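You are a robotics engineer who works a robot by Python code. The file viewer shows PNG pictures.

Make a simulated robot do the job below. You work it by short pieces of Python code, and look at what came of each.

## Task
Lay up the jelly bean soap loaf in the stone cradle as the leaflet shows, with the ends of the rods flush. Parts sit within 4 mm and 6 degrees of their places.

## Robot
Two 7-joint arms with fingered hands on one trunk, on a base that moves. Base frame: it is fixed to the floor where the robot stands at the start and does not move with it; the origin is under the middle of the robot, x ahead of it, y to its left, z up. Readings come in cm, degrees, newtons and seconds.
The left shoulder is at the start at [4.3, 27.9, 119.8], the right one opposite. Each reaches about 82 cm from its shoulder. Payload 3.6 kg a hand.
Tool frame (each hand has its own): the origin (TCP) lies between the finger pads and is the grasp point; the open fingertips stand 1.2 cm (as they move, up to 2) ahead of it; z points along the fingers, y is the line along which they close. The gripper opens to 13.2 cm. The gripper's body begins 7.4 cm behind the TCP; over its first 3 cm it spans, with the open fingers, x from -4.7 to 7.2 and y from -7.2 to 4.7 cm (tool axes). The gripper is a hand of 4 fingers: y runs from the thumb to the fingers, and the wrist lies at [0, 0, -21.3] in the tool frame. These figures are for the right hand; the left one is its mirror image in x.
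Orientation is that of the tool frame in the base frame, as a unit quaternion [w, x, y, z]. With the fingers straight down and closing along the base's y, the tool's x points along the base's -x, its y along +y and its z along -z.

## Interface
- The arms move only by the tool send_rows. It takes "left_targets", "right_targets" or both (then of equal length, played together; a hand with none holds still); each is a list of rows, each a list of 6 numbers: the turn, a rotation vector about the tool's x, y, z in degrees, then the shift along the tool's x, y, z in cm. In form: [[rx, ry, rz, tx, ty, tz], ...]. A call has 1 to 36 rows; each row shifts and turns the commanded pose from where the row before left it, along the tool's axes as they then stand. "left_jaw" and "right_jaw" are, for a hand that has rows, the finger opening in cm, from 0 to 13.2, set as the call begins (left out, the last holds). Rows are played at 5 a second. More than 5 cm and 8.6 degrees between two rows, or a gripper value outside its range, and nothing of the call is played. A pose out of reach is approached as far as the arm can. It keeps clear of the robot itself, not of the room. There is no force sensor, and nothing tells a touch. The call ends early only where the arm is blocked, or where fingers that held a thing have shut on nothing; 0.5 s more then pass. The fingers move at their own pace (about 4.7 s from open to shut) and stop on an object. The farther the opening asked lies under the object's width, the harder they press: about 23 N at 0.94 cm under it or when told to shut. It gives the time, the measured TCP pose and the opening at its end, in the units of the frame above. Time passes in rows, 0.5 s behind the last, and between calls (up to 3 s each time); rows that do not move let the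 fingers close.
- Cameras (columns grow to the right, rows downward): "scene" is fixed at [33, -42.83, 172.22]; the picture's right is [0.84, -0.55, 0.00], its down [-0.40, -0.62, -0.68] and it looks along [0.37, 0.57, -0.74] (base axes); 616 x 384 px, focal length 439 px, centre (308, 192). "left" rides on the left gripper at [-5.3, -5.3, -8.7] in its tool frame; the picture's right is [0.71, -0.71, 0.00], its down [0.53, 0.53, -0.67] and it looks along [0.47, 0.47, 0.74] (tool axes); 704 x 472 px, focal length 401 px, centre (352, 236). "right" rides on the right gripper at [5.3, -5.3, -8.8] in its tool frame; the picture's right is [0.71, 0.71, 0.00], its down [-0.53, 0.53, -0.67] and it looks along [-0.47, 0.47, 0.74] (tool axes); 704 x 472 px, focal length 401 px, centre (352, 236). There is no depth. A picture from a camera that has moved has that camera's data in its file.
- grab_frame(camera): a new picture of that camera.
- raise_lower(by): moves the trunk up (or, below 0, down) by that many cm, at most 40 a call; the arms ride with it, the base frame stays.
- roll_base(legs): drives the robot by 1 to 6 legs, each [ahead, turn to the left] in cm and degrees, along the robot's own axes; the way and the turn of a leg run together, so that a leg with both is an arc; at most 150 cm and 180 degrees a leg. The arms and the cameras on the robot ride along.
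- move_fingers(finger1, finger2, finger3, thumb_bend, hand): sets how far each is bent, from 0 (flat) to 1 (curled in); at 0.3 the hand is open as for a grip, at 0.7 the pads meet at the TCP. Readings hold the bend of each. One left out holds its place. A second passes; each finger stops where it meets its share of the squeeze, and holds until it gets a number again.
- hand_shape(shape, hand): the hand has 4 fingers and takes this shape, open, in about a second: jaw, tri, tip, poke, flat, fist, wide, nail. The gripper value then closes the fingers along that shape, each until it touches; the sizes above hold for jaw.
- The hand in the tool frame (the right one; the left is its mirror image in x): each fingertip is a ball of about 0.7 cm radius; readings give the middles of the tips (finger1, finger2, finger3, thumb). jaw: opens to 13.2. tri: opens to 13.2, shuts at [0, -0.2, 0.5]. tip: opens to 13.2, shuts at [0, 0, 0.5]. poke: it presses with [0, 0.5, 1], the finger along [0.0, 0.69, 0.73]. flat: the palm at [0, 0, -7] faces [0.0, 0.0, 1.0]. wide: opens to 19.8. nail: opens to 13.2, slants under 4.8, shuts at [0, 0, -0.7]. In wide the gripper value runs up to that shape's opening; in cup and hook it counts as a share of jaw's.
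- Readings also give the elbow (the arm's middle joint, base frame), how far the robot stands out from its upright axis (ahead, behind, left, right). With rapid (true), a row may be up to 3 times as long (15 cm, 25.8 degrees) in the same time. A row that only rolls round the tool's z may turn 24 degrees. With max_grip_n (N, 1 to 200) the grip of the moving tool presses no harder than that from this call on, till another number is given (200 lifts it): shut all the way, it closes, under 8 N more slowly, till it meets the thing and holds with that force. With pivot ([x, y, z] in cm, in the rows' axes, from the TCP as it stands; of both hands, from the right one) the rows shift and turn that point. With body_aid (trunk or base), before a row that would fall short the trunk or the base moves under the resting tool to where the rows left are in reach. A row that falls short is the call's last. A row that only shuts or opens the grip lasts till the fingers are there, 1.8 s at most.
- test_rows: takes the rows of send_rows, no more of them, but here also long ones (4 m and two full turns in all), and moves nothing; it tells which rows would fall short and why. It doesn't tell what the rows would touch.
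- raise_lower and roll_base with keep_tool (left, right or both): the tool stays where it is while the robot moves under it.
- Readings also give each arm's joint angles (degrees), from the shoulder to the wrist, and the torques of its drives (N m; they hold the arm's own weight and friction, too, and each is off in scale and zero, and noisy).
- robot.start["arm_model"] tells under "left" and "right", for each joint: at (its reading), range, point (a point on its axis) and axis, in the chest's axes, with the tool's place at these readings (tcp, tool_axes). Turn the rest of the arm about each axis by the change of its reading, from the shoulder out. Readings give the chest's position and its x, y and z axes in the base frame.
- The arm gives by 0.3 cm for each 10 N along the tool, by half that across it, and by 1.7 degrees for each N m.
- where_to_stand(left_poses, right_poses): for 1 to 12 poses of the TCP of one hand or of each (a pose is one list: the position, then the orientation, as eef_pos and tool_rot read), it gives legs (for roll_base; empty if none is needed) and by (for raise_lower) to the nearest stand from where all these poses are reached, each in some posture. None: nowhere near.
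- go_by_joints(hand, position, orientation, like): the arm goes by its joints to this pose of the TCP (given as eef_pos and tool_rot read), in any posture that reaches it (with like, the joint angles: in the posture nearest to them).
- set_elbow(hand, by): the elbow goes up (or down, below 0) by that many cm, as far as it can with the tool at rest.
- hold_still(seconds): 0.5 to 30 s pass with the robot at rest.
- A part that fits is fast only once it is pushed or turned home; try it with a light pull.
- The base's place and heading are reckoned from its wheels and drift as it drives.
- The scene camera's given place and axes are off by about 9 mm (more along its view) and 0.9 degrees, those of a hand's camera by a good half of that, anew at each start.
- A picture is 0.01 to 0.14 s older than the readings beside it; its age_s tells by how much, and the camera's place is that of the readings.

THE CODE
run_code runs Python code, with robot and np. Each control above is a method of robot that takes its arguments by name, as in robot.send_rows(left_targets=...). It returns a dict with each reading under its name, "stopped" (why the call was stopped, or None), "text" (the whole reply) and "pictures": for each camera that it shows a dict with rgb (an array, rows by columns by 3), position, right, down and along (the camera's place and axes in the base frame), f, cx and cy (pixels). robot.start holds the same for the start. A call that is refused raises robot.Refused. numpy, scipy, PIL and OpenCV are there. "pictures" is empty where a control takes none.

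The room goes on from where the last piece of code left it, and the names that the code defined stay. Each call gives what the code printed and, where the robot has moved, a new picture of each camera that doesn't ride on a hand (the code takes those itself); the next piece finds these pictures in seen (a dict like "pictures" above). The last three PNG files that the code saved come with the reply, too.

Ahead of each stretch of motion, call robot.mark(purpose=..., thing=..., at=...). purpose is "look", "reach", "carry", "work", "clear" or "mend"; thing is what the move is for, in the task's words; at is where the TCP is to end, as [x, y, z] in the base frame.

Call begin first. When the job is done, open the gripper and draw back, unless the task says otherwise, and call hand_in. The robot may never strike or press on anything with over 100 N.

Request:
begin()

```text
The code runs in /workdir/runs/start0.
clock: 0.0
left_eef_pos: [40.41, 37.68, 115.43]
left_tool_rot: [0.001, 0.0, 1.0, -0.001]
left_grip_width: 13.2
left_shape: jaw
left_bend: [0.3, 0.3, 0.3, 0.3]
left_fingertips: [[-7.39, 0.01, 0.46], [-0.02, 7.26, 0.48], [7.35, -0.02, 0.45], [0.05, -7.25, 0.42]]
left_joint angles: [70.6, 79.2, -36.7, 105.1, -76.1, 114.5, -43.9]
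left_joint torques: [10.57, 4.74, 4.95, -0.65, 0.03, -0.01, -0.06]
left_elbow: [20.43, 54.16, 124.21]
right_eef_pos: [35.5, -0.28, 118.69]
right_tool_rot: [-0.001, 0.0, 1.0, 0.0]
right_grip_width: 13.18
right_shape: jaw
right_bend: [0.3, 0.3, 0.3, 0.3]
right_fingertips: [[7.19, 0.13, 0.5], [0.02, 7.17, 0.5], [-7.18, -0.01, 0.49], [0.08, -7.3, 0.49]]
right_joint angles: [108.0, 29.0, -59.5, 93.1, 111.0, -104.2, 2.0]
right_joint torques: [12.27, 3.94, 5.21, -1.79, -0.09, -0.06, 0.15]
right_elbow: [33.67, -28.07, 132.25]
trunk travel left (down, up): [-46.1, 21.4]
robot x, y, heading: [0.27, 0.09, 0.1]
stands out: [48.6, 25.0, 61.4, 35.4]
chest position: [0.49, -0.02, 118.39]
chest axes: [[0.9998, -0.0001, -0.0188], [0.0001, 1.0, -0.0001], [0.0188, 0.0001, 0.9998]]
at 0 s; pictures: scene
```

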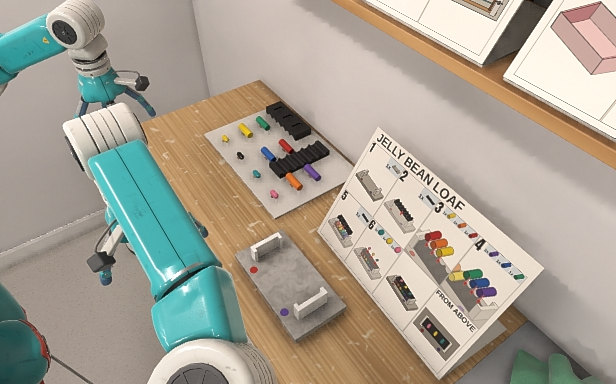

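```python
from PIL import Image
import cv2, json
print(robot.start.keys())
print(robot.start['text'])
print(json.dumps(robot.start['arm_model'],default=str))
P={}
for c in ['scene','left','right']:
    r=robot.grab_frame(camera=c)
    p=r['pictures'][c]; P[c]=p
    print(c,{k:v for k,v in p.items() if k!='rgb'})
Image.fromarray(P['scene']['rgb']).resize((1848,1152),Image.LANCZOS).save('s.png')
Image.fromarray(P['left']['rgb']).save('l.png')
Image.fromarray(P['right']['rgb']).save('r.png')
```

```text
dict_keys(['stopped', 'text', 'clock', 'left_eef_pos', 'left_tool_rot', 'left_grip_width', 'left_shape', 'left_bend', 'left_fingertips', 'left_joint angles', 'left_joint torques', 'left_elbow', 'right_eef_pos', 'right_tool_rot', 'right_grip_width', 'right_shape', 'right_bend', 'right_fingertips', 'right_joint angles', 'right_joint torques', 'right_elbow', 'trunk travel left (down, up)', 'robot x, y, heading', 'stands out', 'chest position', 'chest axes', 'pictures', 'arm_model'])
clock: 0.0
left_eef_pos: [40.41, 37.68, 115.43]
left_tool_rot: [0.001, 0.0, 1.0, -0.001]
left_grip_width: 13.2
left_shape: jaw
left_bend: [0.3, 0.3, 0.3, 0.3]
left_fingertips: [[-7.39, 0.01, 0.46], [-0.02, 7.26, 0.48], [7.35, -0.02, 0.45], [0.05, -7.25, 0.42]]
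left_joint angles: [70.6, 79.2, -36.7, 105.1, -76.1, 114.5, -43.9]
left_joint torques: [10.57, 4.74, 4.95, -0.65, 0.03, -0.01, -0.06]
left_elbow: [20.43, 54.16, 124.21]
right_eef_pos: [35.5, -0.28, 118.69]
right_tool_rot: [-0.001, 0.0, 1.0, 0.0]
right_grip_width: 13.18
right_shape: jaw
right_bend: [0.3, 0.3, 0.3, 0.3]
right_fingertips: [[7.19, 0.13, 0.5], [0.02, 7.17, 0.5], [-7.18, -0.01, 0.49], [0.08, -7.3, 0.49]]
right_joint angles: [108.0, 29.0, -59.5, 93.1, 111.0, -104.2, 2.0]
right_joint torques: [12.27, 3.94, 5.21, -1.79, -0.09, -0.06, 0.15]
right_elbow: [33.67, -28.07, 132.25]
trunk travel left (down, up): [-46.1, 21.4]
robot x, y, heading: [0.27, 0.09, 0.1]
stands out: [48.6, 25.0, 61.4, 35.4]
chest position: [0.49, -0.02, 118.39]
chest axes: [[0.9998, -0.0001, -0.0188], [0.0001, 1.0, -0.0001], [0.0188, 0.0001, 0.9998]]
{"left": {"at": [70.57, 79.15, -36.7, 105.06, -76.06, 114.48, -43.87], "range": [[-66.0, 170.0], [-23.0, 147.0], [-147.0, 147.0], [2.0, 144.0], [-164.0, 164.0], [-115.0, 115.0], [-172.0, 172.0]], "point": [[1.9, 21.45, 0.15], [3.79, 27.86, 1.43], [7.94, 36.18, 2.48], [19.84, 54.33, 6.3], [27.41, 50.45, 10.91], [39.59, 37.61, 19.27], [39.7, 37.6, 13.77]], "axis": [[0.0003, -0.9553, -0.2956], [0.3319, -0.2787, 0.9012], [-0.4431, -0.8894, -0.1119], [0.4693, -0.1238, -0.8743], [-0.6224, 0.656, -0.427], [0.721, 0.6928, 0.0134], [-0.0193, 0.0009, 0.9998]], "slides": [false, false, false, false, false, false, false], "tcp": [40.01, 37.59, -2.01], "tool_axes": [[-0.9998, 0.0003, -0.0193], [0.0004, 1.0, -0.0008], [0.0193, -0.0009, -0.9998]]}, "right": {"at": [108.03, 29.03, -59.46, 93.06, 110.99, -104.23, 2.02], "range": [[-66.0, 170.0], [-23.0, 147.0], [-147.0, 147.0], [2.0, 144.0], [-164.0, 164.0], [-115.0, 115.0], [-172.0, 172.0]], "point": [[1.9, -21.46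, 0.15], [3.8, -27.49, 2.66], [12.51, -28.49, 5.95], [32.86, -28.0, 14.38], [35.21, -19.23, 17.71], [34.44, -0.26, 22.52], [34.55, -0.26, 17.02]], "axis": [[-0.0003, -0.9554, 0.2955], [0.3103, -0.281, -0.9082], [0.9304, -0.1065, 0.3508], [-0.3665, -0.2427, 0.8982], [-0.0392, 0.9686, 0.2457], [0.9992, 0.0358, 0.0185], [0.0185, 0.0006, -0.9998]], "slides": [false, false, false, false, false, false, false], "tcp": [34.84, -0.25, 1.24], "tool_axes": [[-0.9998, -0.0005, -0.0185], [-0.0006, 1.0, 0.0006], [0.0185, 0.0006, -0.9998]]}}
scene {'position': array([ 33.  , -42.83, 172.22]), 'right': array([ 0.8364, -0.5481,  0.    ]), 'down': array([-0.4031, -0.6151, -0.6776]), 'along': array([ 0.3714,  0.5668, -0.7354]), 'f': 439.3, 'cx': 308.0, 'cy': 192.0, 'age_s': 0.027}
left {'position': array([ 45.97,  32.27, 124.14]), 'right': array([-7.075e-01, -7.067e-01,  7.000e-04]), 'down': array([-0.525 ,  0.5262,  0.669 ]), 'along': array([-0.4732,  0.4728, -0.7433]), 'f': 400.6, 'cx': 352.0, 'cy': 236.0, 'age_s': 0.045}
right {'position': array([ 30.06,  -5.66, 127.62]), 'right': array([-0.7077,  0.7065,  0.0015]), 'down': array([0.5268, 0.5262, 0.6675]), 'along': array([ 0.4707,  0.4732, -0.7445]), 'f': 400.6, 'cx': 352.0, 'cy': 236.0, 'age_s': 0.053}
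at 0 s; pictures: s.png, l.png, r.png
```

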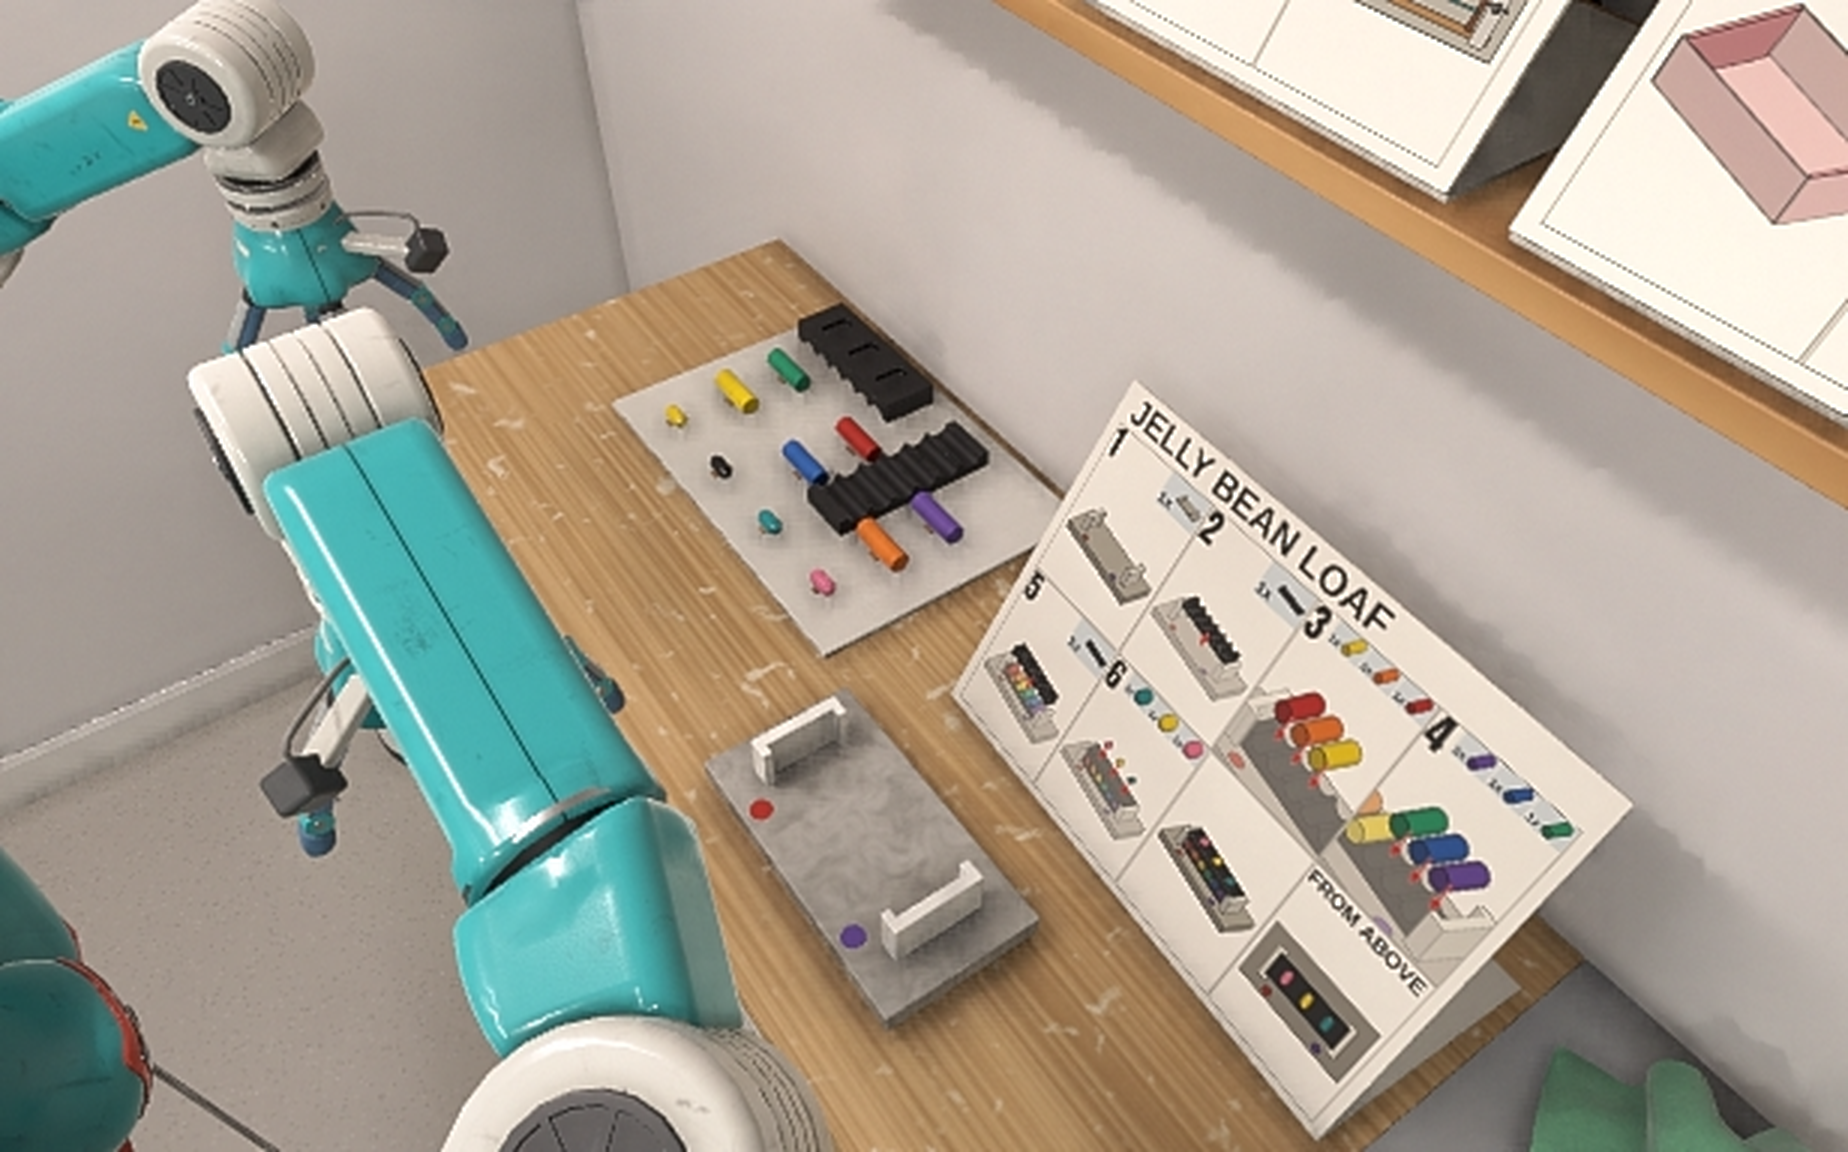

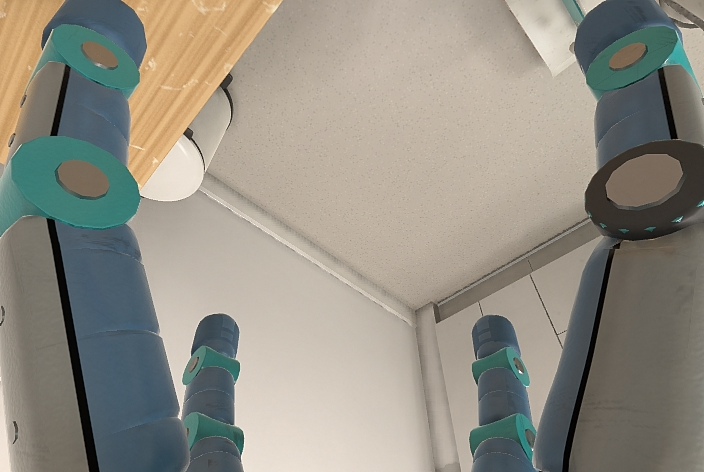

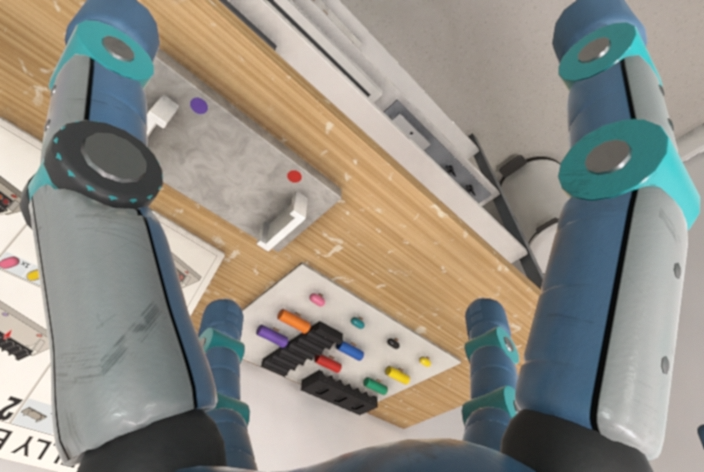

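```python
def grab(c,n=1):
    ims=[]
    for i in range(n):
        r=robot.grab_frame(camera=c); p=r['pictures'][c]; ims.append(p['rgb'].astype(float))
    p=dict(p); p['rgb']=np.clip(np.mean(ims,0)+.5,0,255).astype(np.uint8); p['r']={k:v for k,v in r.items() if k not in('pictures','text')}
    return p
S0=grab('scene',8); R0=grab('right',8)
print(S0['r']['clock'])
src=np.float32([[1137,381],[1632,803],[1316,1138],[953,693]])/3-1/3
dst=np.float32([[0,0],[1600,0],[1600,1100],[0,1100]])
H=cv2.getPerspectiveTransform(src,dst)
Image.fromarray(cv2.warpPerspective(S0['rgb'],H,(1600,1100),flags=cv2.INTER_LANCZOS4)).save('leaf.png')
def crop(p,x0,y0,x1,y1,s,name,rot=False):
    im=Image.fromarray(p['rgb'][y0:y1,x0:x1]).resize(((x1-x0)*s,(y1-y0)*s),Image.BICUBIC)
    if rot: im=im.rotate(180)
    im.save(name)
crop(S0,195,90,365,230,9,'a.png')
crop(R0,230,250,470,430,7,'b.png')
```

```text
Traceback (most recent call last):
  File "code2", line 9, in <module>
    print(S0['r']['clock'])
          ~~~~~~~^^^^^^^^^
KeyError: 'clock'
at 0 s; pictures: none, as the robot has not moved
```

```python
print(S0['r'])
src=np.float32([[1137,381],[1632,803],[1316,1138],[953,693]])/3-1/3
dst=np.float32([[0,0],[1600,0],[1600,1100],[0,1100]])
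H=cv2.getPerspectiveTransform(src,dst)
Image.fromarray(cv2.warpPerspective(S0['rgb'],H,(1600,1100),flags=cv2.INTER_LANCZOS4)).save('leaf.png')
def crop(p,x0,y0,x1,y1,s,name,rot=False):
    im=Image.fromarray(p['rgb'][y0:y1,x0:x1]).resize(((x1-x0)*s,(y1-y0)*s),Image.BICUBIC)
    if rot: im=im.rotate(180)
    im.save(name)
crop(S0,195,90,365,230,9,'a.png')
crop(R0,230,250,470,430,7,'b.png')
```

```text
{'stopped': None, 'taken': ''}
at 0 s; pictures: leaf.png, a.png, b.png
```

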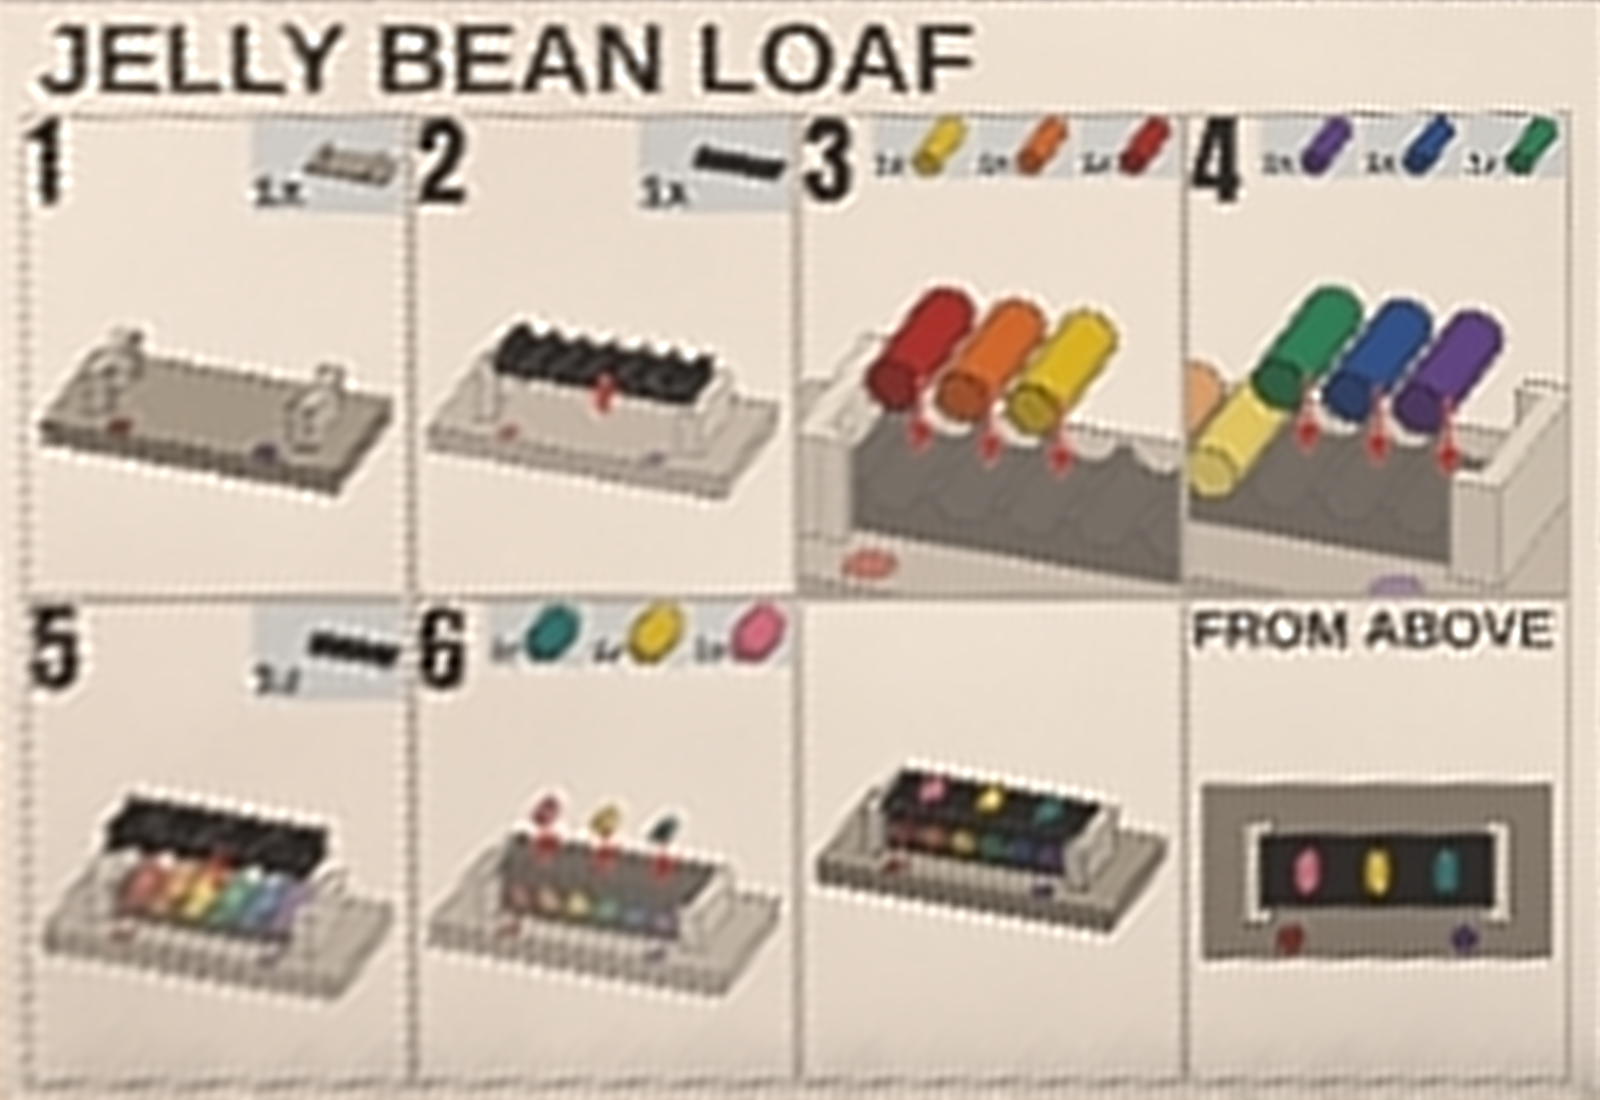

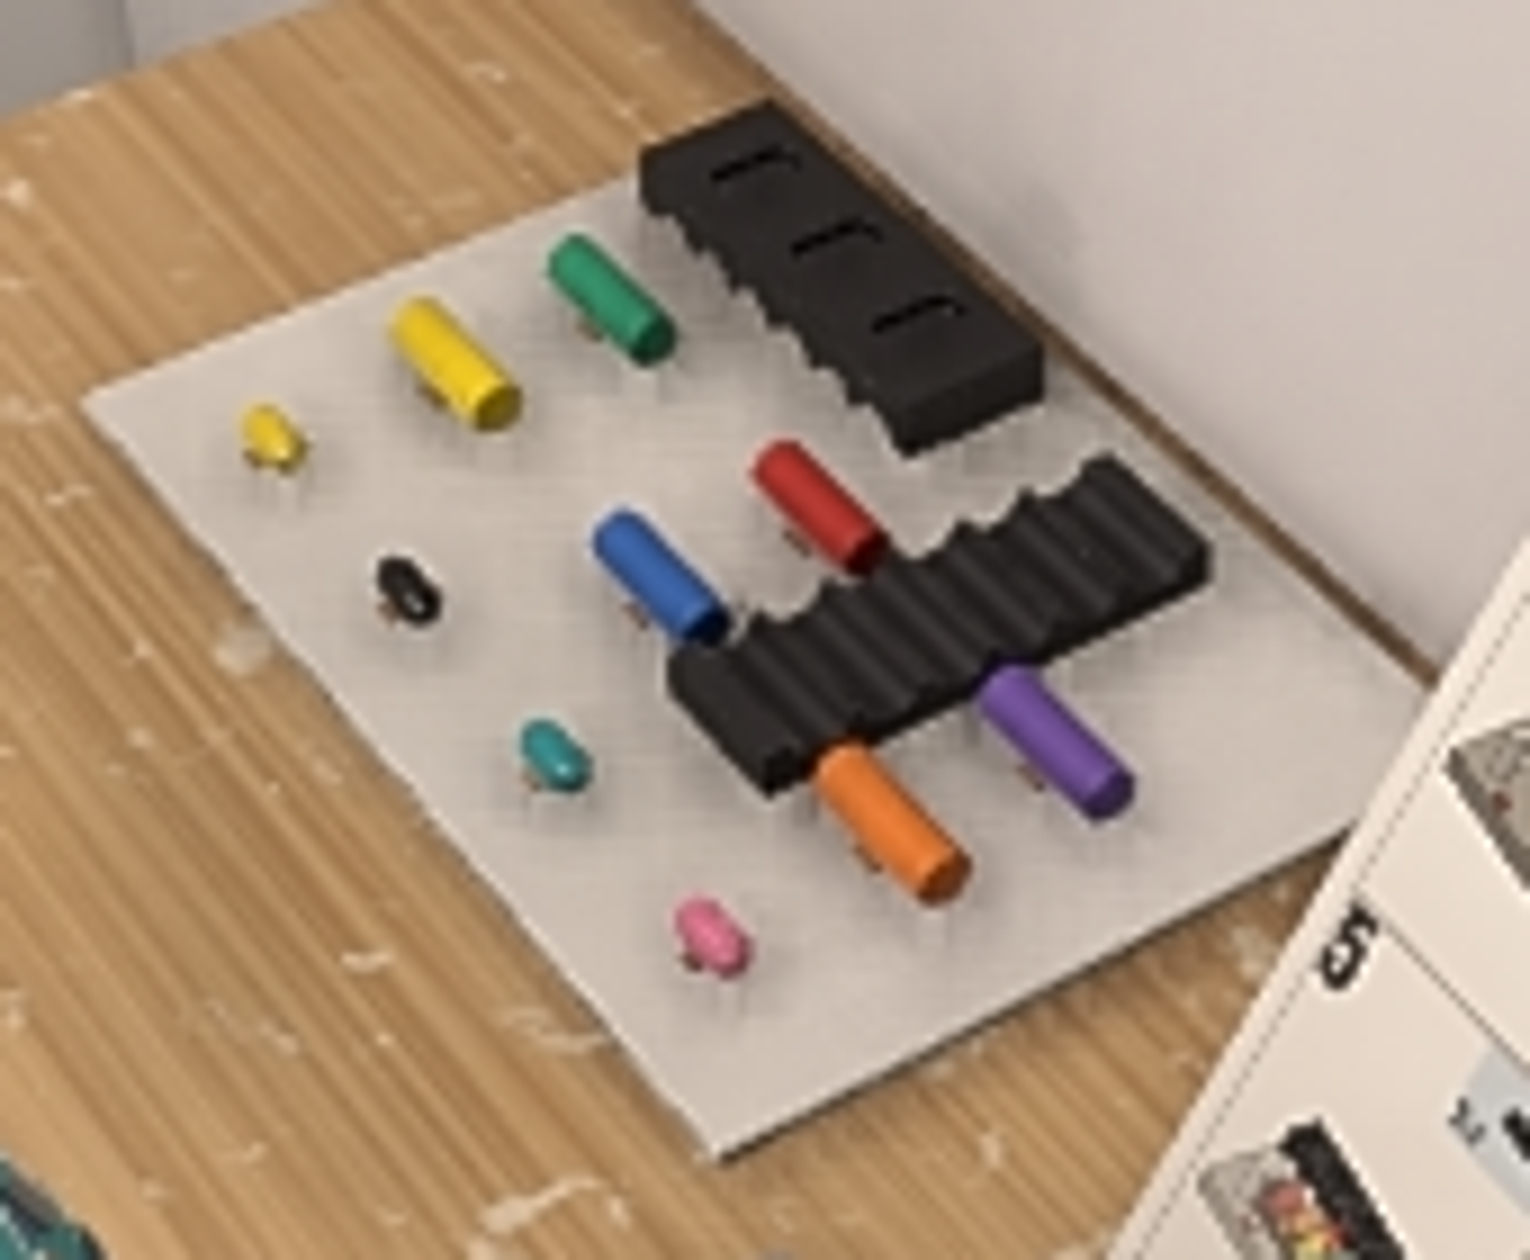

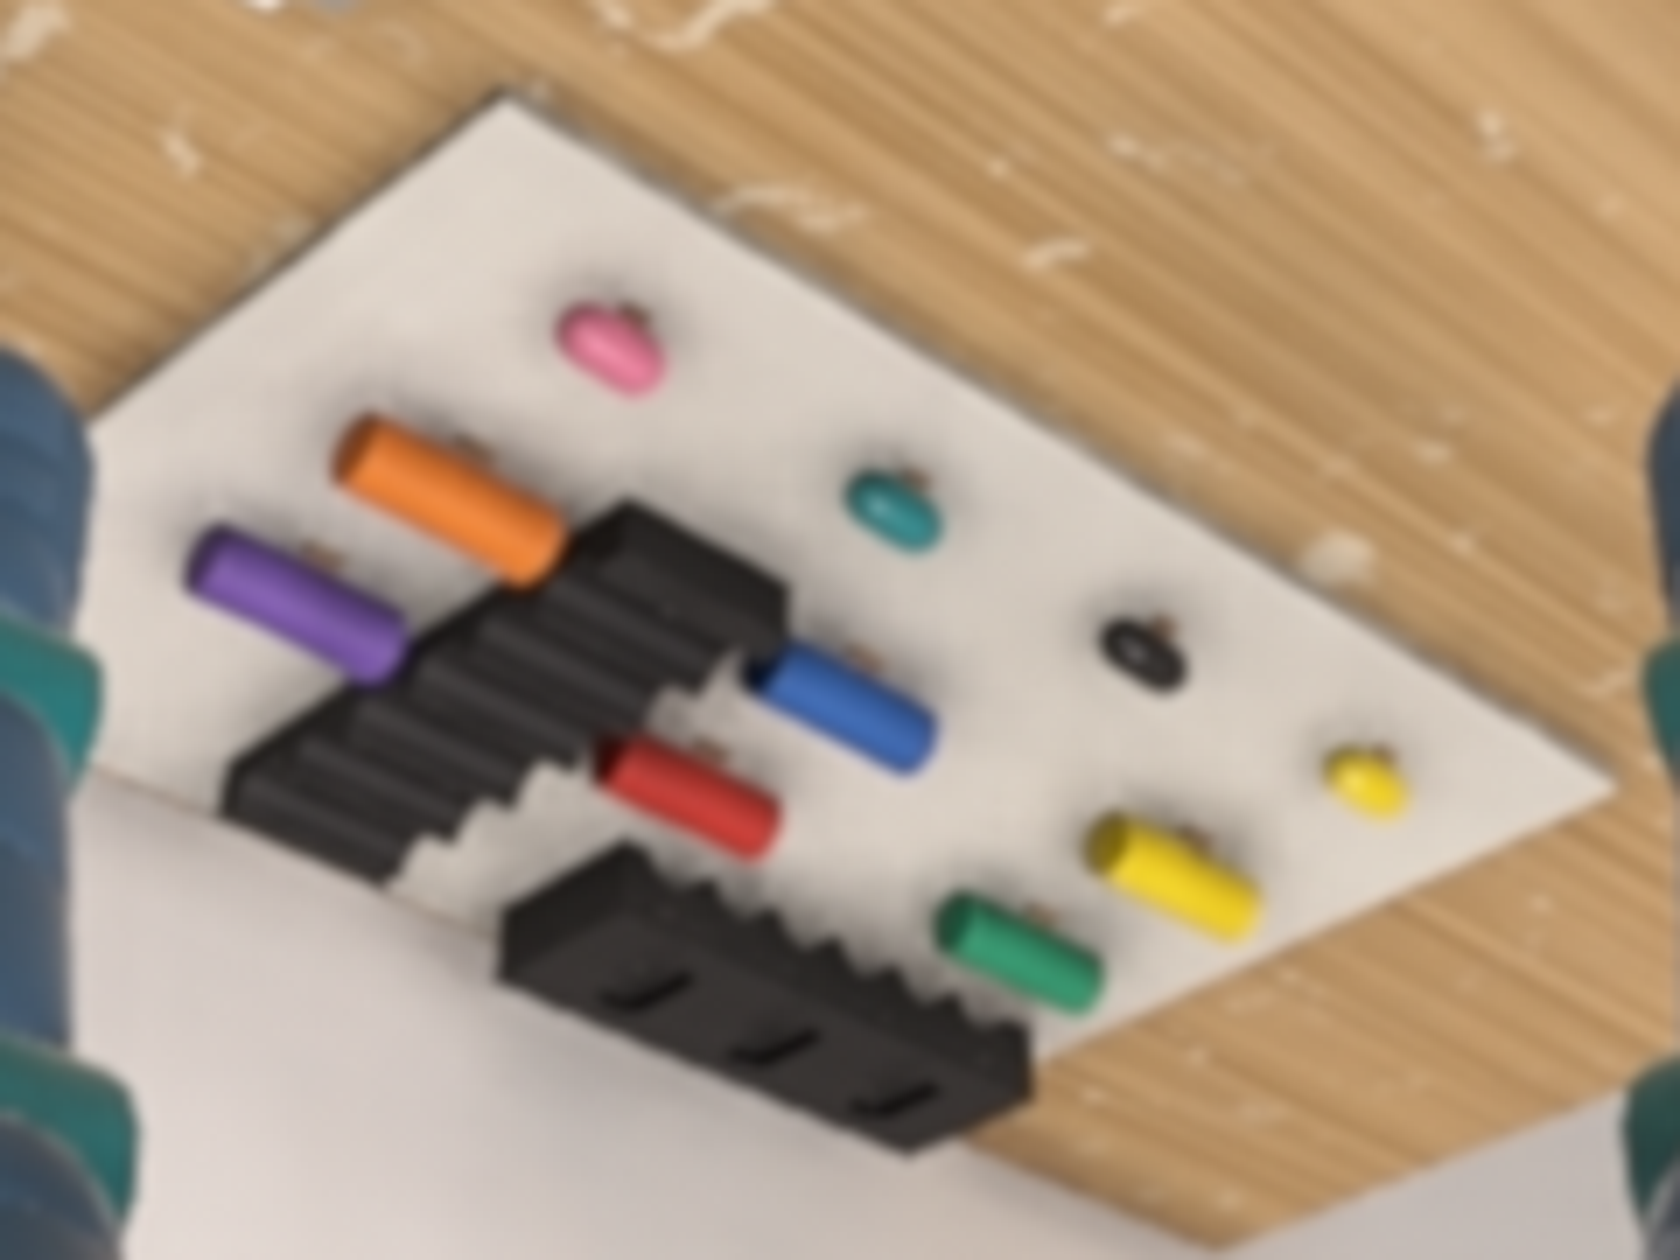

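```python
np.set_printoptions(precision=2,suppress=True,linewidth=160)
def ray(p,uv):
    d=p['along']+p['right']*(uv[0]-p['cx'])/p['f']+p['down']*(uv[1]-p['cy'])/p['f']
    return np.array(p['position'],float),d/np.linalg.norm(d)
def proj(p,X):
    d=np.asarray(X,float)-p['position']; z=d@p['along']
    return np.stack([p['cx']+p['f']*(d@p['right'])/z,p['cy']+p['f']*(d@p['down'])/z],-1)
def tri(obs):
    A=np.zeros((3,3));b=np.zeros(3)
    for p,uv in obs:
        o,d=ray(p,uv);M=np.eye(3)-np.outer(d,d);A+=M;b+=M@o
    X=np.linalg.solve(A,b)
    return X,[proj(p,X)-uv for p,uv in obs]
def onz(p,uv,z):
    o,d=ray(p,uv);return o+d*(z-o[2])/d[2]
sa=lambda x,y:np.array([195+x/9,90+y/9]); rb=lambda x,y:np.array([230+x/7,250+y/7])
pts={'matNR':(sa(718,1155),rb(507,96)),'matNL':(sa(80,402),rb(1617,787)),
'pink':(sa(712,936),rb(610,349)),'teal':(sa(555,755),rb(893,511)),'black':(sa(408,591),rb(1143,654)),'ybean':(sa(273,437),rb(1366,784)),
'orange':(sa(891,822),rb(450,501)),'purple':(sa(1055,741),rb(297,605)),'blue':(sa(660,578),rb(841,707)),'red':(sa(820,507),rb(688,798)),'yellow':(sa(455,364),rb(1173,877)),'green':(sa(611,299),rb(1019,953)),
'top_a':(sa(1043,345),rb(497,975)),'top_b':(sa(772,98),rb(908,1157)),'top_c':(sa(640,152),rb(1035,1098)),
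'bot_a':(sa(1212,545),rb(222,812)),'bot_b':(sa(1110,453),rb(382,886)),'bot_low':(sa(770,797),rb(628,497))}
for k,(a,b) in pts.items(): print(k,*tri([(S0,a),(R0,b)]))
crop(S0,225,220,355,350,10,'a.png')
crop(R0,130,50,360,260,6,'b.png')
```

```text
matNR [63.39 18.21 88.76] [array([0.32, 1.33]), array([0.96, 2.25])]
matNL [62.28 55.95 88.98] [array([2.41, 1.91]), array([4.29, 2.92])]
pink [66.91 24.29 89.77] [array([0.63, 1.6 ]), array([1.46, 2.63])]
teal [66.76 32.93 89.69] [array([1.08, 1.88]), array([2.2 , 2.99])]
black [66.51 41.52 89.67] [array([1.56, 2.  ]), array([2.94, 3.12])]
ybean [66.41 50.36 89.52] [array([2.03, 2.02]), array([3.65, 3.1 ])]
orange [73.52 25.35 89.72] [array([0.65, 1.54]), array([1.4 , 2.46])]
purple [79.35 25.52 89.66] [array([0.7 , 1.67]), array([1.45, 2.61])]
blue [73.08 37.63 89.91] [array([1.25, 1.94]), array([2.37, 3.01])]
red [78.91 37.87 89.83] [array([1.13, 1.81]), array([2.08, 2.77])]
yellow [72.83 50.19 89.69] [array([1.9, 2.1]), array([3.34, 3.2 ])]
green [78.75 50.52 89.54] [array([1.76, 2.11]), array([3.05, 3.16])]
top_a [88.67 39.89 90.42] [array([1.3 , 2.12]), array([2.27, 3.18])]
top_b [88.24 55.87 90.57] [array([1.81, 2.13]), array([2.98, 3.15])]
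top_c [82.96 55.77 90.52] [array([1.87, 2.07]), array([3.13, 3.1 ])]
bot_a [88.19 29.94 89.65] [array([0.85, 1.78]), array([1.6, 2.7])]
bot_b [87.87 35.02 89.87] [array([0.97, 1.77]), array([1.76, 2.67])]
bot_low [71.58 28.96 88.76] [array([0.72, 1.53]), array([1.51, 2.41])]
at 0 s; pictures: a.png, b.png
```

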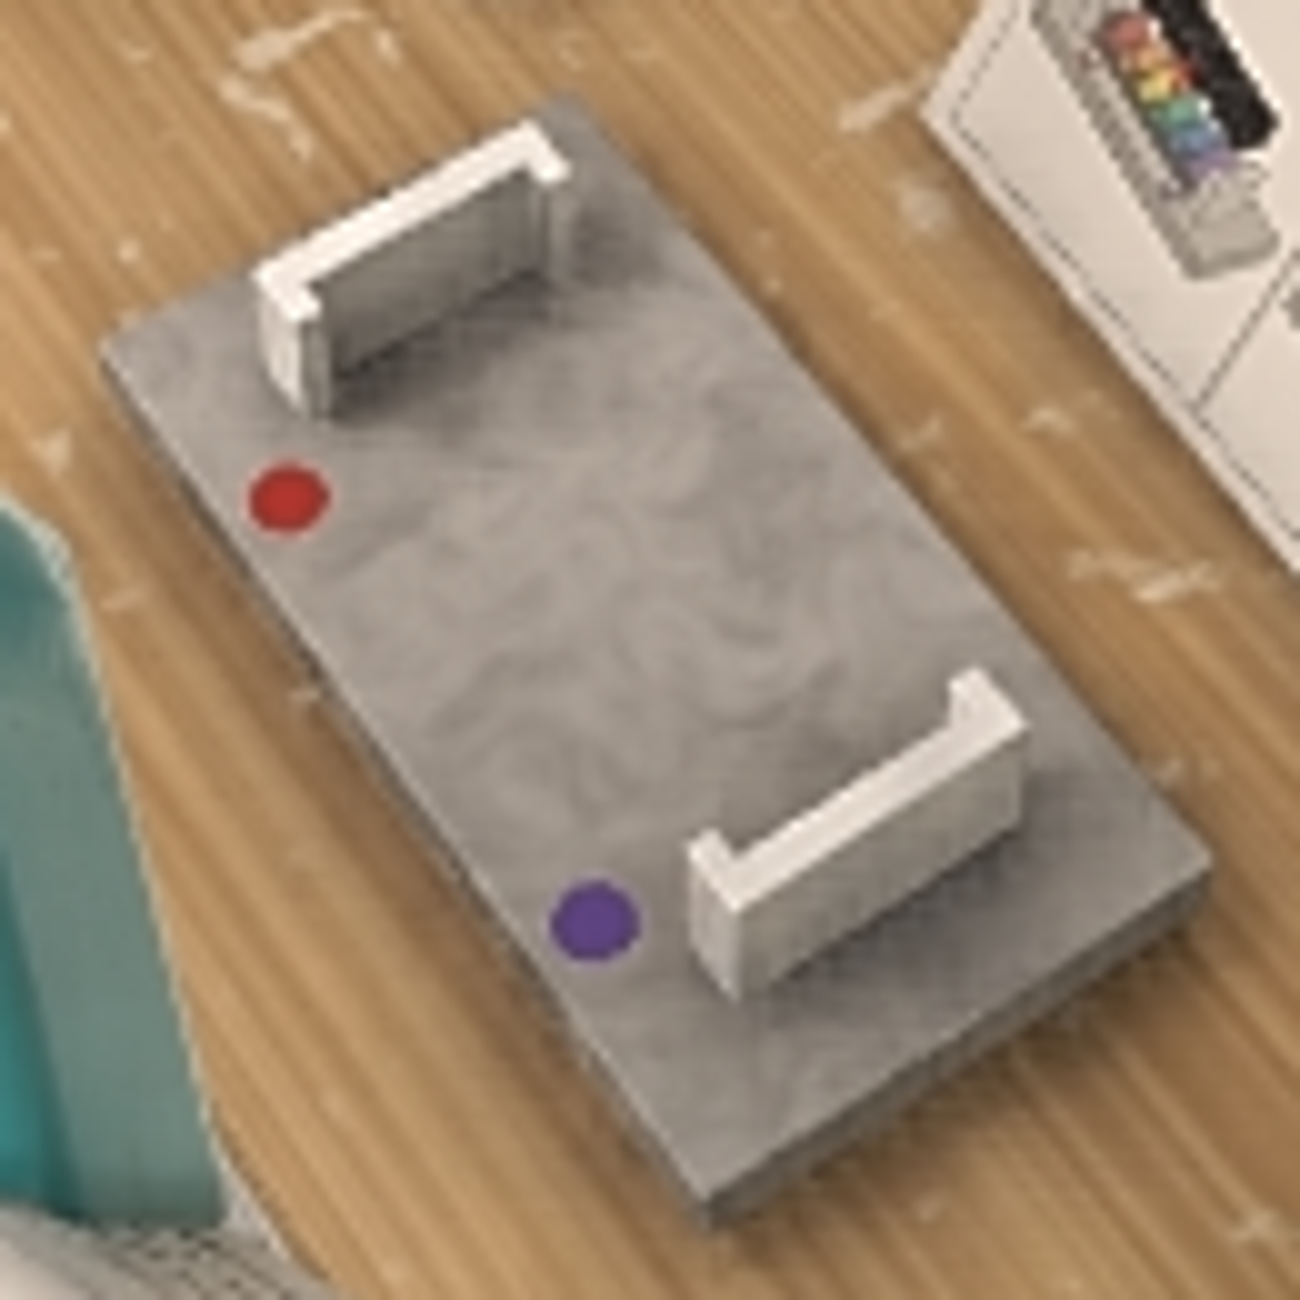

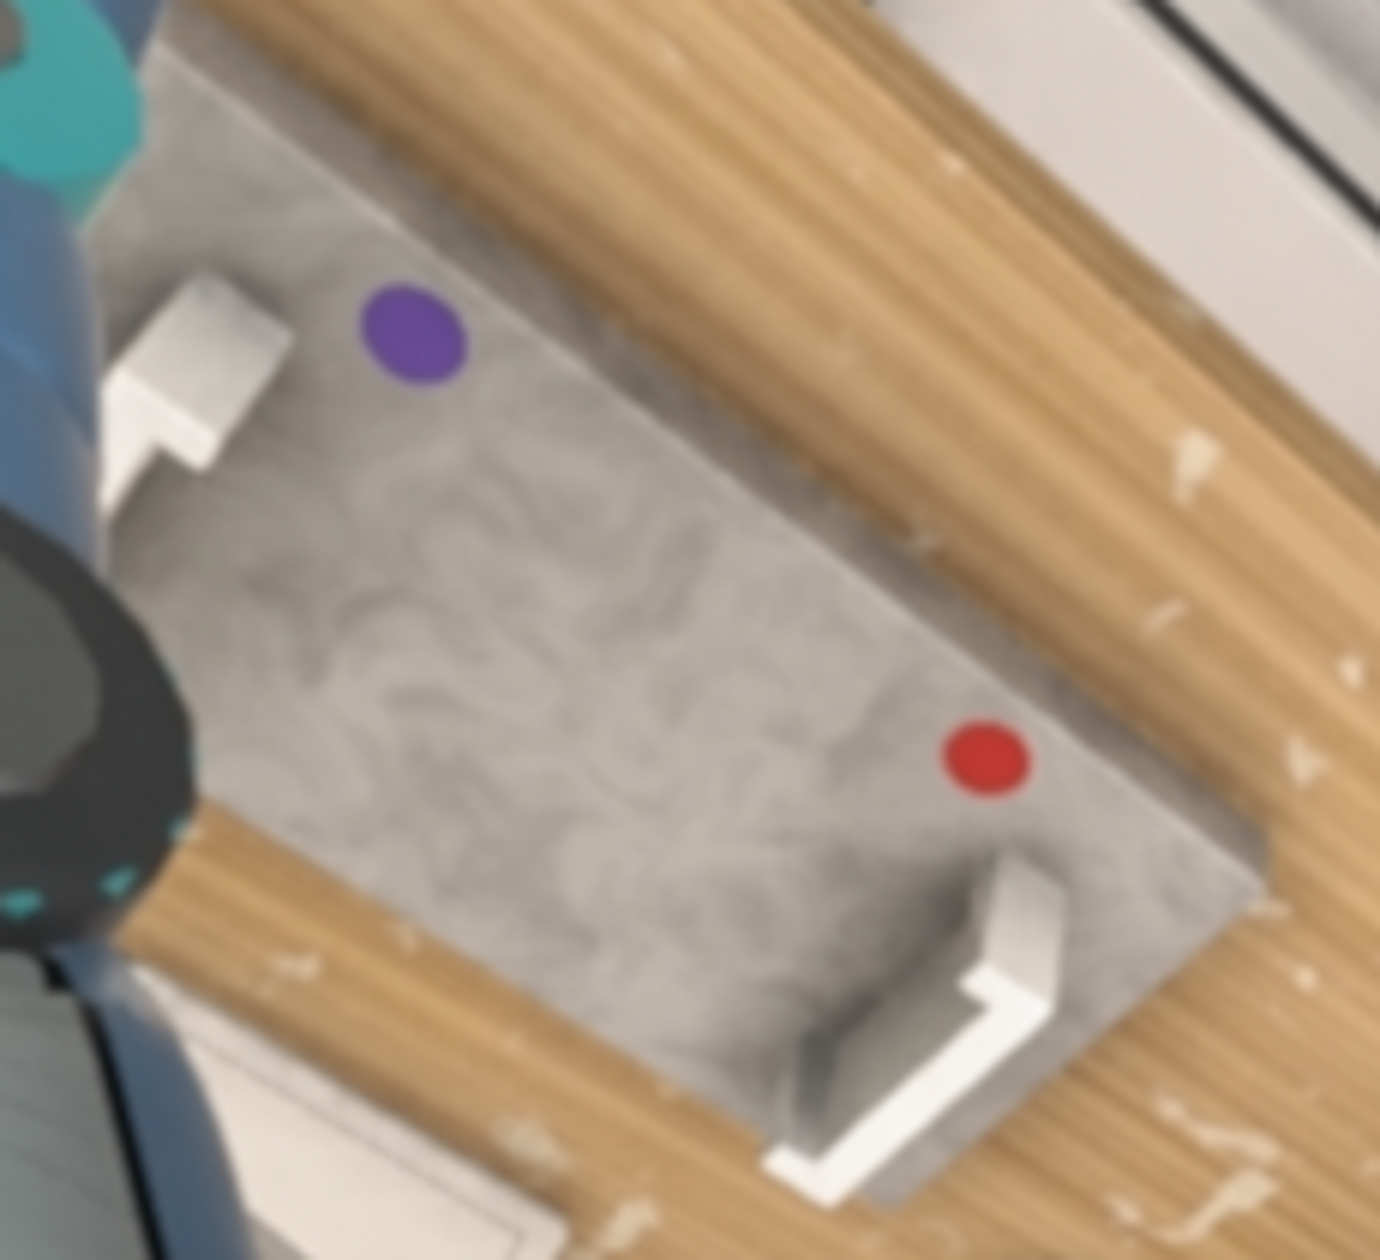

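```python
sb=lambda x,y:np.array([225+x/10,220+y/10]); rc=lambda x,y:np.array([130+x/6,50+y/6])
pts2={'dotR':(sb(289,498),rc(987,758)),'dotP':(sb(595,921),rc(414,333)),'stNL':(sb(100,347),rc(1268,888)),'stFL':(sb(562,92),rc(895,1212)),'stNR':(sb(708,1200),rc(160,45)),
'wLN':(sb(252,272),rc(1053,1008)),'wLF':(sb(530,119),rc(828,1207)),'wLFi':(sb(570,171),rc(760,1163)),'wRN':(sb(738,905),rc(115,375)),'wRNb':(sb(738,1001),rc(205,268)),'wRNi':(sb(713,828),rc(202,471)),'leafBL':(sb(921,112),rc(568,1228))}
for k,(a,b) in pts2.items(): print(k,*tri([(S0,a),(R0,b)]))
zt=88.3
for n,uv in {'tabFL':(778,240),'tabNL':(428,370),'tabFR':(1582,962),'tabR':(1362,1152),'leafBL':(953,693),'leafBR':(1316,1138),'back':(1060,492),'edgeN':(745,1000),'edgeN2':(835,1140)}.items(): print(n,onz(S0,np.array(uv)/3,zt))
for uv in [(222,0),(360,128),(530,282)]: print(onz(R0,uv,zt))
for uv in [(281,0),(142,186)]: print(onz(P['left'],uv,zt))
# leaflet pose
from scipy.optimize import least_squares
BL=onz(S0,np.array((953,693))/3,zt);BR=onz(S0,np.array((1316,1138))/3,zt)
u=(BR-BL)/np.linalg.norm(BR-BL)
for B,uv in((BL,(1137,381)),(BR,(1632,803))):
    o,d=ray(S0,np.array(uv)/3);t=((B-o)@u)/(d@u);print('leaftop',o+t*d)
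for uv in [(995,0),(1848,510),(1848,425),(1510,238),(1448,203)]:
    o,d=ray(S0,np.array(uv)/3);print([o+d*(x-o[0])/d[0] for x in (60,65,70,75)])
```

```text
dotR [51.77  7.26 90.58] [array([-0.03,  0.22]), array([0.09, 0.46])]
dotP [52.44 -4.43 89.7 ] [array([ 0.06, -0.27]), array([-0.01, -0.57])]
stNL [50.04 12.74 90.99] [array([0.  , 0.28]), array([0.17, 0.57])]
stFL [62.48 13.58 90.29] [array([0.15, 0.86]), array([0.56, 1.52])]
stNR [51.84 -9.84 87.96] [array([ 0.58, -1.63]), array([ 0.02, -3.74])]
wLN [52.92 10.29 94.34] [array([0.05, 0.73]), array([0.43, 1.46])]
wLF [60.14 10.72 93.98] [array([0.17, 1.07]), array([0.7 , 1.99])]
wLFi [60.18  9.09 93.88] [array([0.12, 0.96]), array([0.58, 1.81])]
wRN [54.09 -7.36 93.29] [array([ 0.02, -0.16]), array([-0.04, -0.33])]
wRNb [54.02 -7.39 89.44] [array([ 0.07, -0.3 ]), array([-0.03, -0.63])]
wRNi [54.57 -5.69 93.34] [array([ 0.04, -0.25]), array([-0.05, -0.51])]
leafBL [70.06  9.69 88.23] [array([0.15, 1.15]), array([0.63, 1.96])]
tabFL [89.9  74.16 88.3 ]
tabNL [48.95 73.05 88.3 ]
tabFR [ 93.29 -32.68  88.3 ]
tabR [ 71.5  -33.41  88.3 ]
leafBL [70.34  9.93 88.3 ]
leafBR [ 69.73 -31.24  88.3 ]
back [91.61 23.78 88.3 ]
edgeN [44.28 -3.81 88.3 ]
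edgeN2 [ 44.66 -14.96  88.3 ]
[43.53 -7.94 88.3 ]
[43.44  9.03 88.3 ]
[42.83 44.29 88.3 ]
[44.76 41.35 88.3 ]
[44.38 65.96 88.3 ]
leaftop [ 85.26   9.7  113.6 ]
leaftop [ 84.34 -31.46 113.99]
[array([ 60.  ,  -6.1 , 152.21]), array([ 65. ,   0.7, 148.5]), array([ 70. ,   7.5, 144.8]), array([ 75.  ,  14.3 , 141.09])]
[array([ 60.  , -36.94, 152.85]), array([ 65.  , -35.85, 149.27]), array([ 70.  , -34.76, 145.68]), array([ 75.  , -33.67, 142.1 ])]
[array([ 60.  , -36.03, 154.53]), array([ 65.  , -34.77, 151.26]), array([ 70.  , -33.51, 147.98]), array([ 75.  , -32.25, 144.7 ])]
[array([ 60.  , -27.5 , 154.31]), array([ 65.  , -24.66, 150.99]), array([ 70.  , -21.82, 147.68]), array([ 75.  , -18.98, 144.36])]
[array([ 60.  , -25.57, 154.28]), array([ 65.  , -22.37, 150.95]), array([ 70.  , -19.18, 147.63]), array([ 75.  , -15.98, 144.31])]
at 0 s; pictures: none, as the robot has not moved
```

```python
from scipy.spatial.transform import Rotation as Rot
def Rdown(yaw): return Rot.from_euler('z',yaw,degrees=True).as_matrix()@np.diag([-1.,1,-1])
def q_of(R):
    x,y,z,w=Rot.from_matrix(R).as_quat(); return [float(w),float(x),float(y),float(z)]
def R_of(q): return Rot.from_quat([q[1],q[2],q[3],q[0]]).as_matrix()
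def pose(p,yaw): return [float(v) for v in p]+q_of(Rdown(yaw))
for poses in ([pose((85.7,48,91),-45)],[pose((85.7,48,91),-45),pose((57,1.5,93),-45),pose((57,-4.5,103),-90),pose((80,32,91),-135),pose((66,24,100),-90)],[pose((80,32,91),-135),pose((57,1.5,93),-45)]):
    r=robot.where_to_stand(left_poses=poses);print(r['text'])
L0=grab('left',6)
for z in (0,10,20,30,40): print(z,onz(L0,(555,76),z),onz(L0,(505,0),z),onz(L0,(580,55),z))
print('wall',onz(L0,(413,312),0),onz(L0,(205,175),0),onz(L0,(590,218),0))
for z in (0,20,40,60,80): print(z,'bin',onz(L0,(232,100),z),onz(R0,(545,157),z),'drawer',onz(R0,(397,100),z),onz(R0,(497,195),z),onz(R0,(307,0),z))
crop(R0,200,0,580,300,4,'a.png',True)
crop(L0,100,0,704,350,2,'b.png',True)
```

```text
legs: [[0.0, 56.3], [27.04, 0.0], [0.0, -116.3]]
by: 0.0
legs: [[0.0, 56.3], [27.04, 0.0], [0.0, -116.3]]
by: 0.0
legs: [[0.0, 45.0], [10.61, 0.0], [0.0, -105.0]]
by: 0.0
0 [-30.47  20.54   0.  ] [-1.42 20.58  0.  ] [-29.89  12.42   0.  ]
10 [-24.32  21.48  10.  ] [ 2.4  21.52 10.  ] [-23.78  14.01  10.  ]
20 [-18.16  22.43  20.  ] [ 6.21 22.46 20.  ] [-17.67  15.61  20.  ]
30 [-12.    23.37  30.  ] [10.03 23.4  30.  ] [-11.56  17.21  30.  ]
40 [-5.84 24.32 40.  ] [13.85 24.35 40.  ] [-5.44 18.81 40.  ]
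wall [-91.11 125.94   0.  ] [ 26.35 128.01   0.  ] [-93.75  36.98   0.  ]
0 bin [35.35 96.97  0.  ] [33.83 97.82  0.  ] drawer [57.97 43.49  0.  ] [ 55.3 100.4   0. ] [56.96  3.74  0.  ]
20 bin [37.06 86.54 20.  ] [33.24 81.6  20.  ] drawer [53.6  35.79 20.  ] [51.34 83.78 20.  ] [52.74  2.27 20.  ]
40 bin [38.77 76.12 40.  ] [32.65 65.38 40.  ] drawer [49.22 28.08 40.  ] [47.39 67.16 40.  ] [48.53  0.8  40.  ]
60 bin [40.48 65.7  60.  ] [32.06 49.17 60.  ] drawer [44.85 20.38 60.  ] [43.43 50.54 60.  ] [44.31 -0.68 60.  ]
80 bin [42.19 55.27 80.  ] [31.47 32.95 80.  ] drawer [40.48 12.68 80.  ] [39.48 33.92 80.  ] [40.1  -2.15 80.  ]
at 0 s; pictures: scene, a.png, b.png
```

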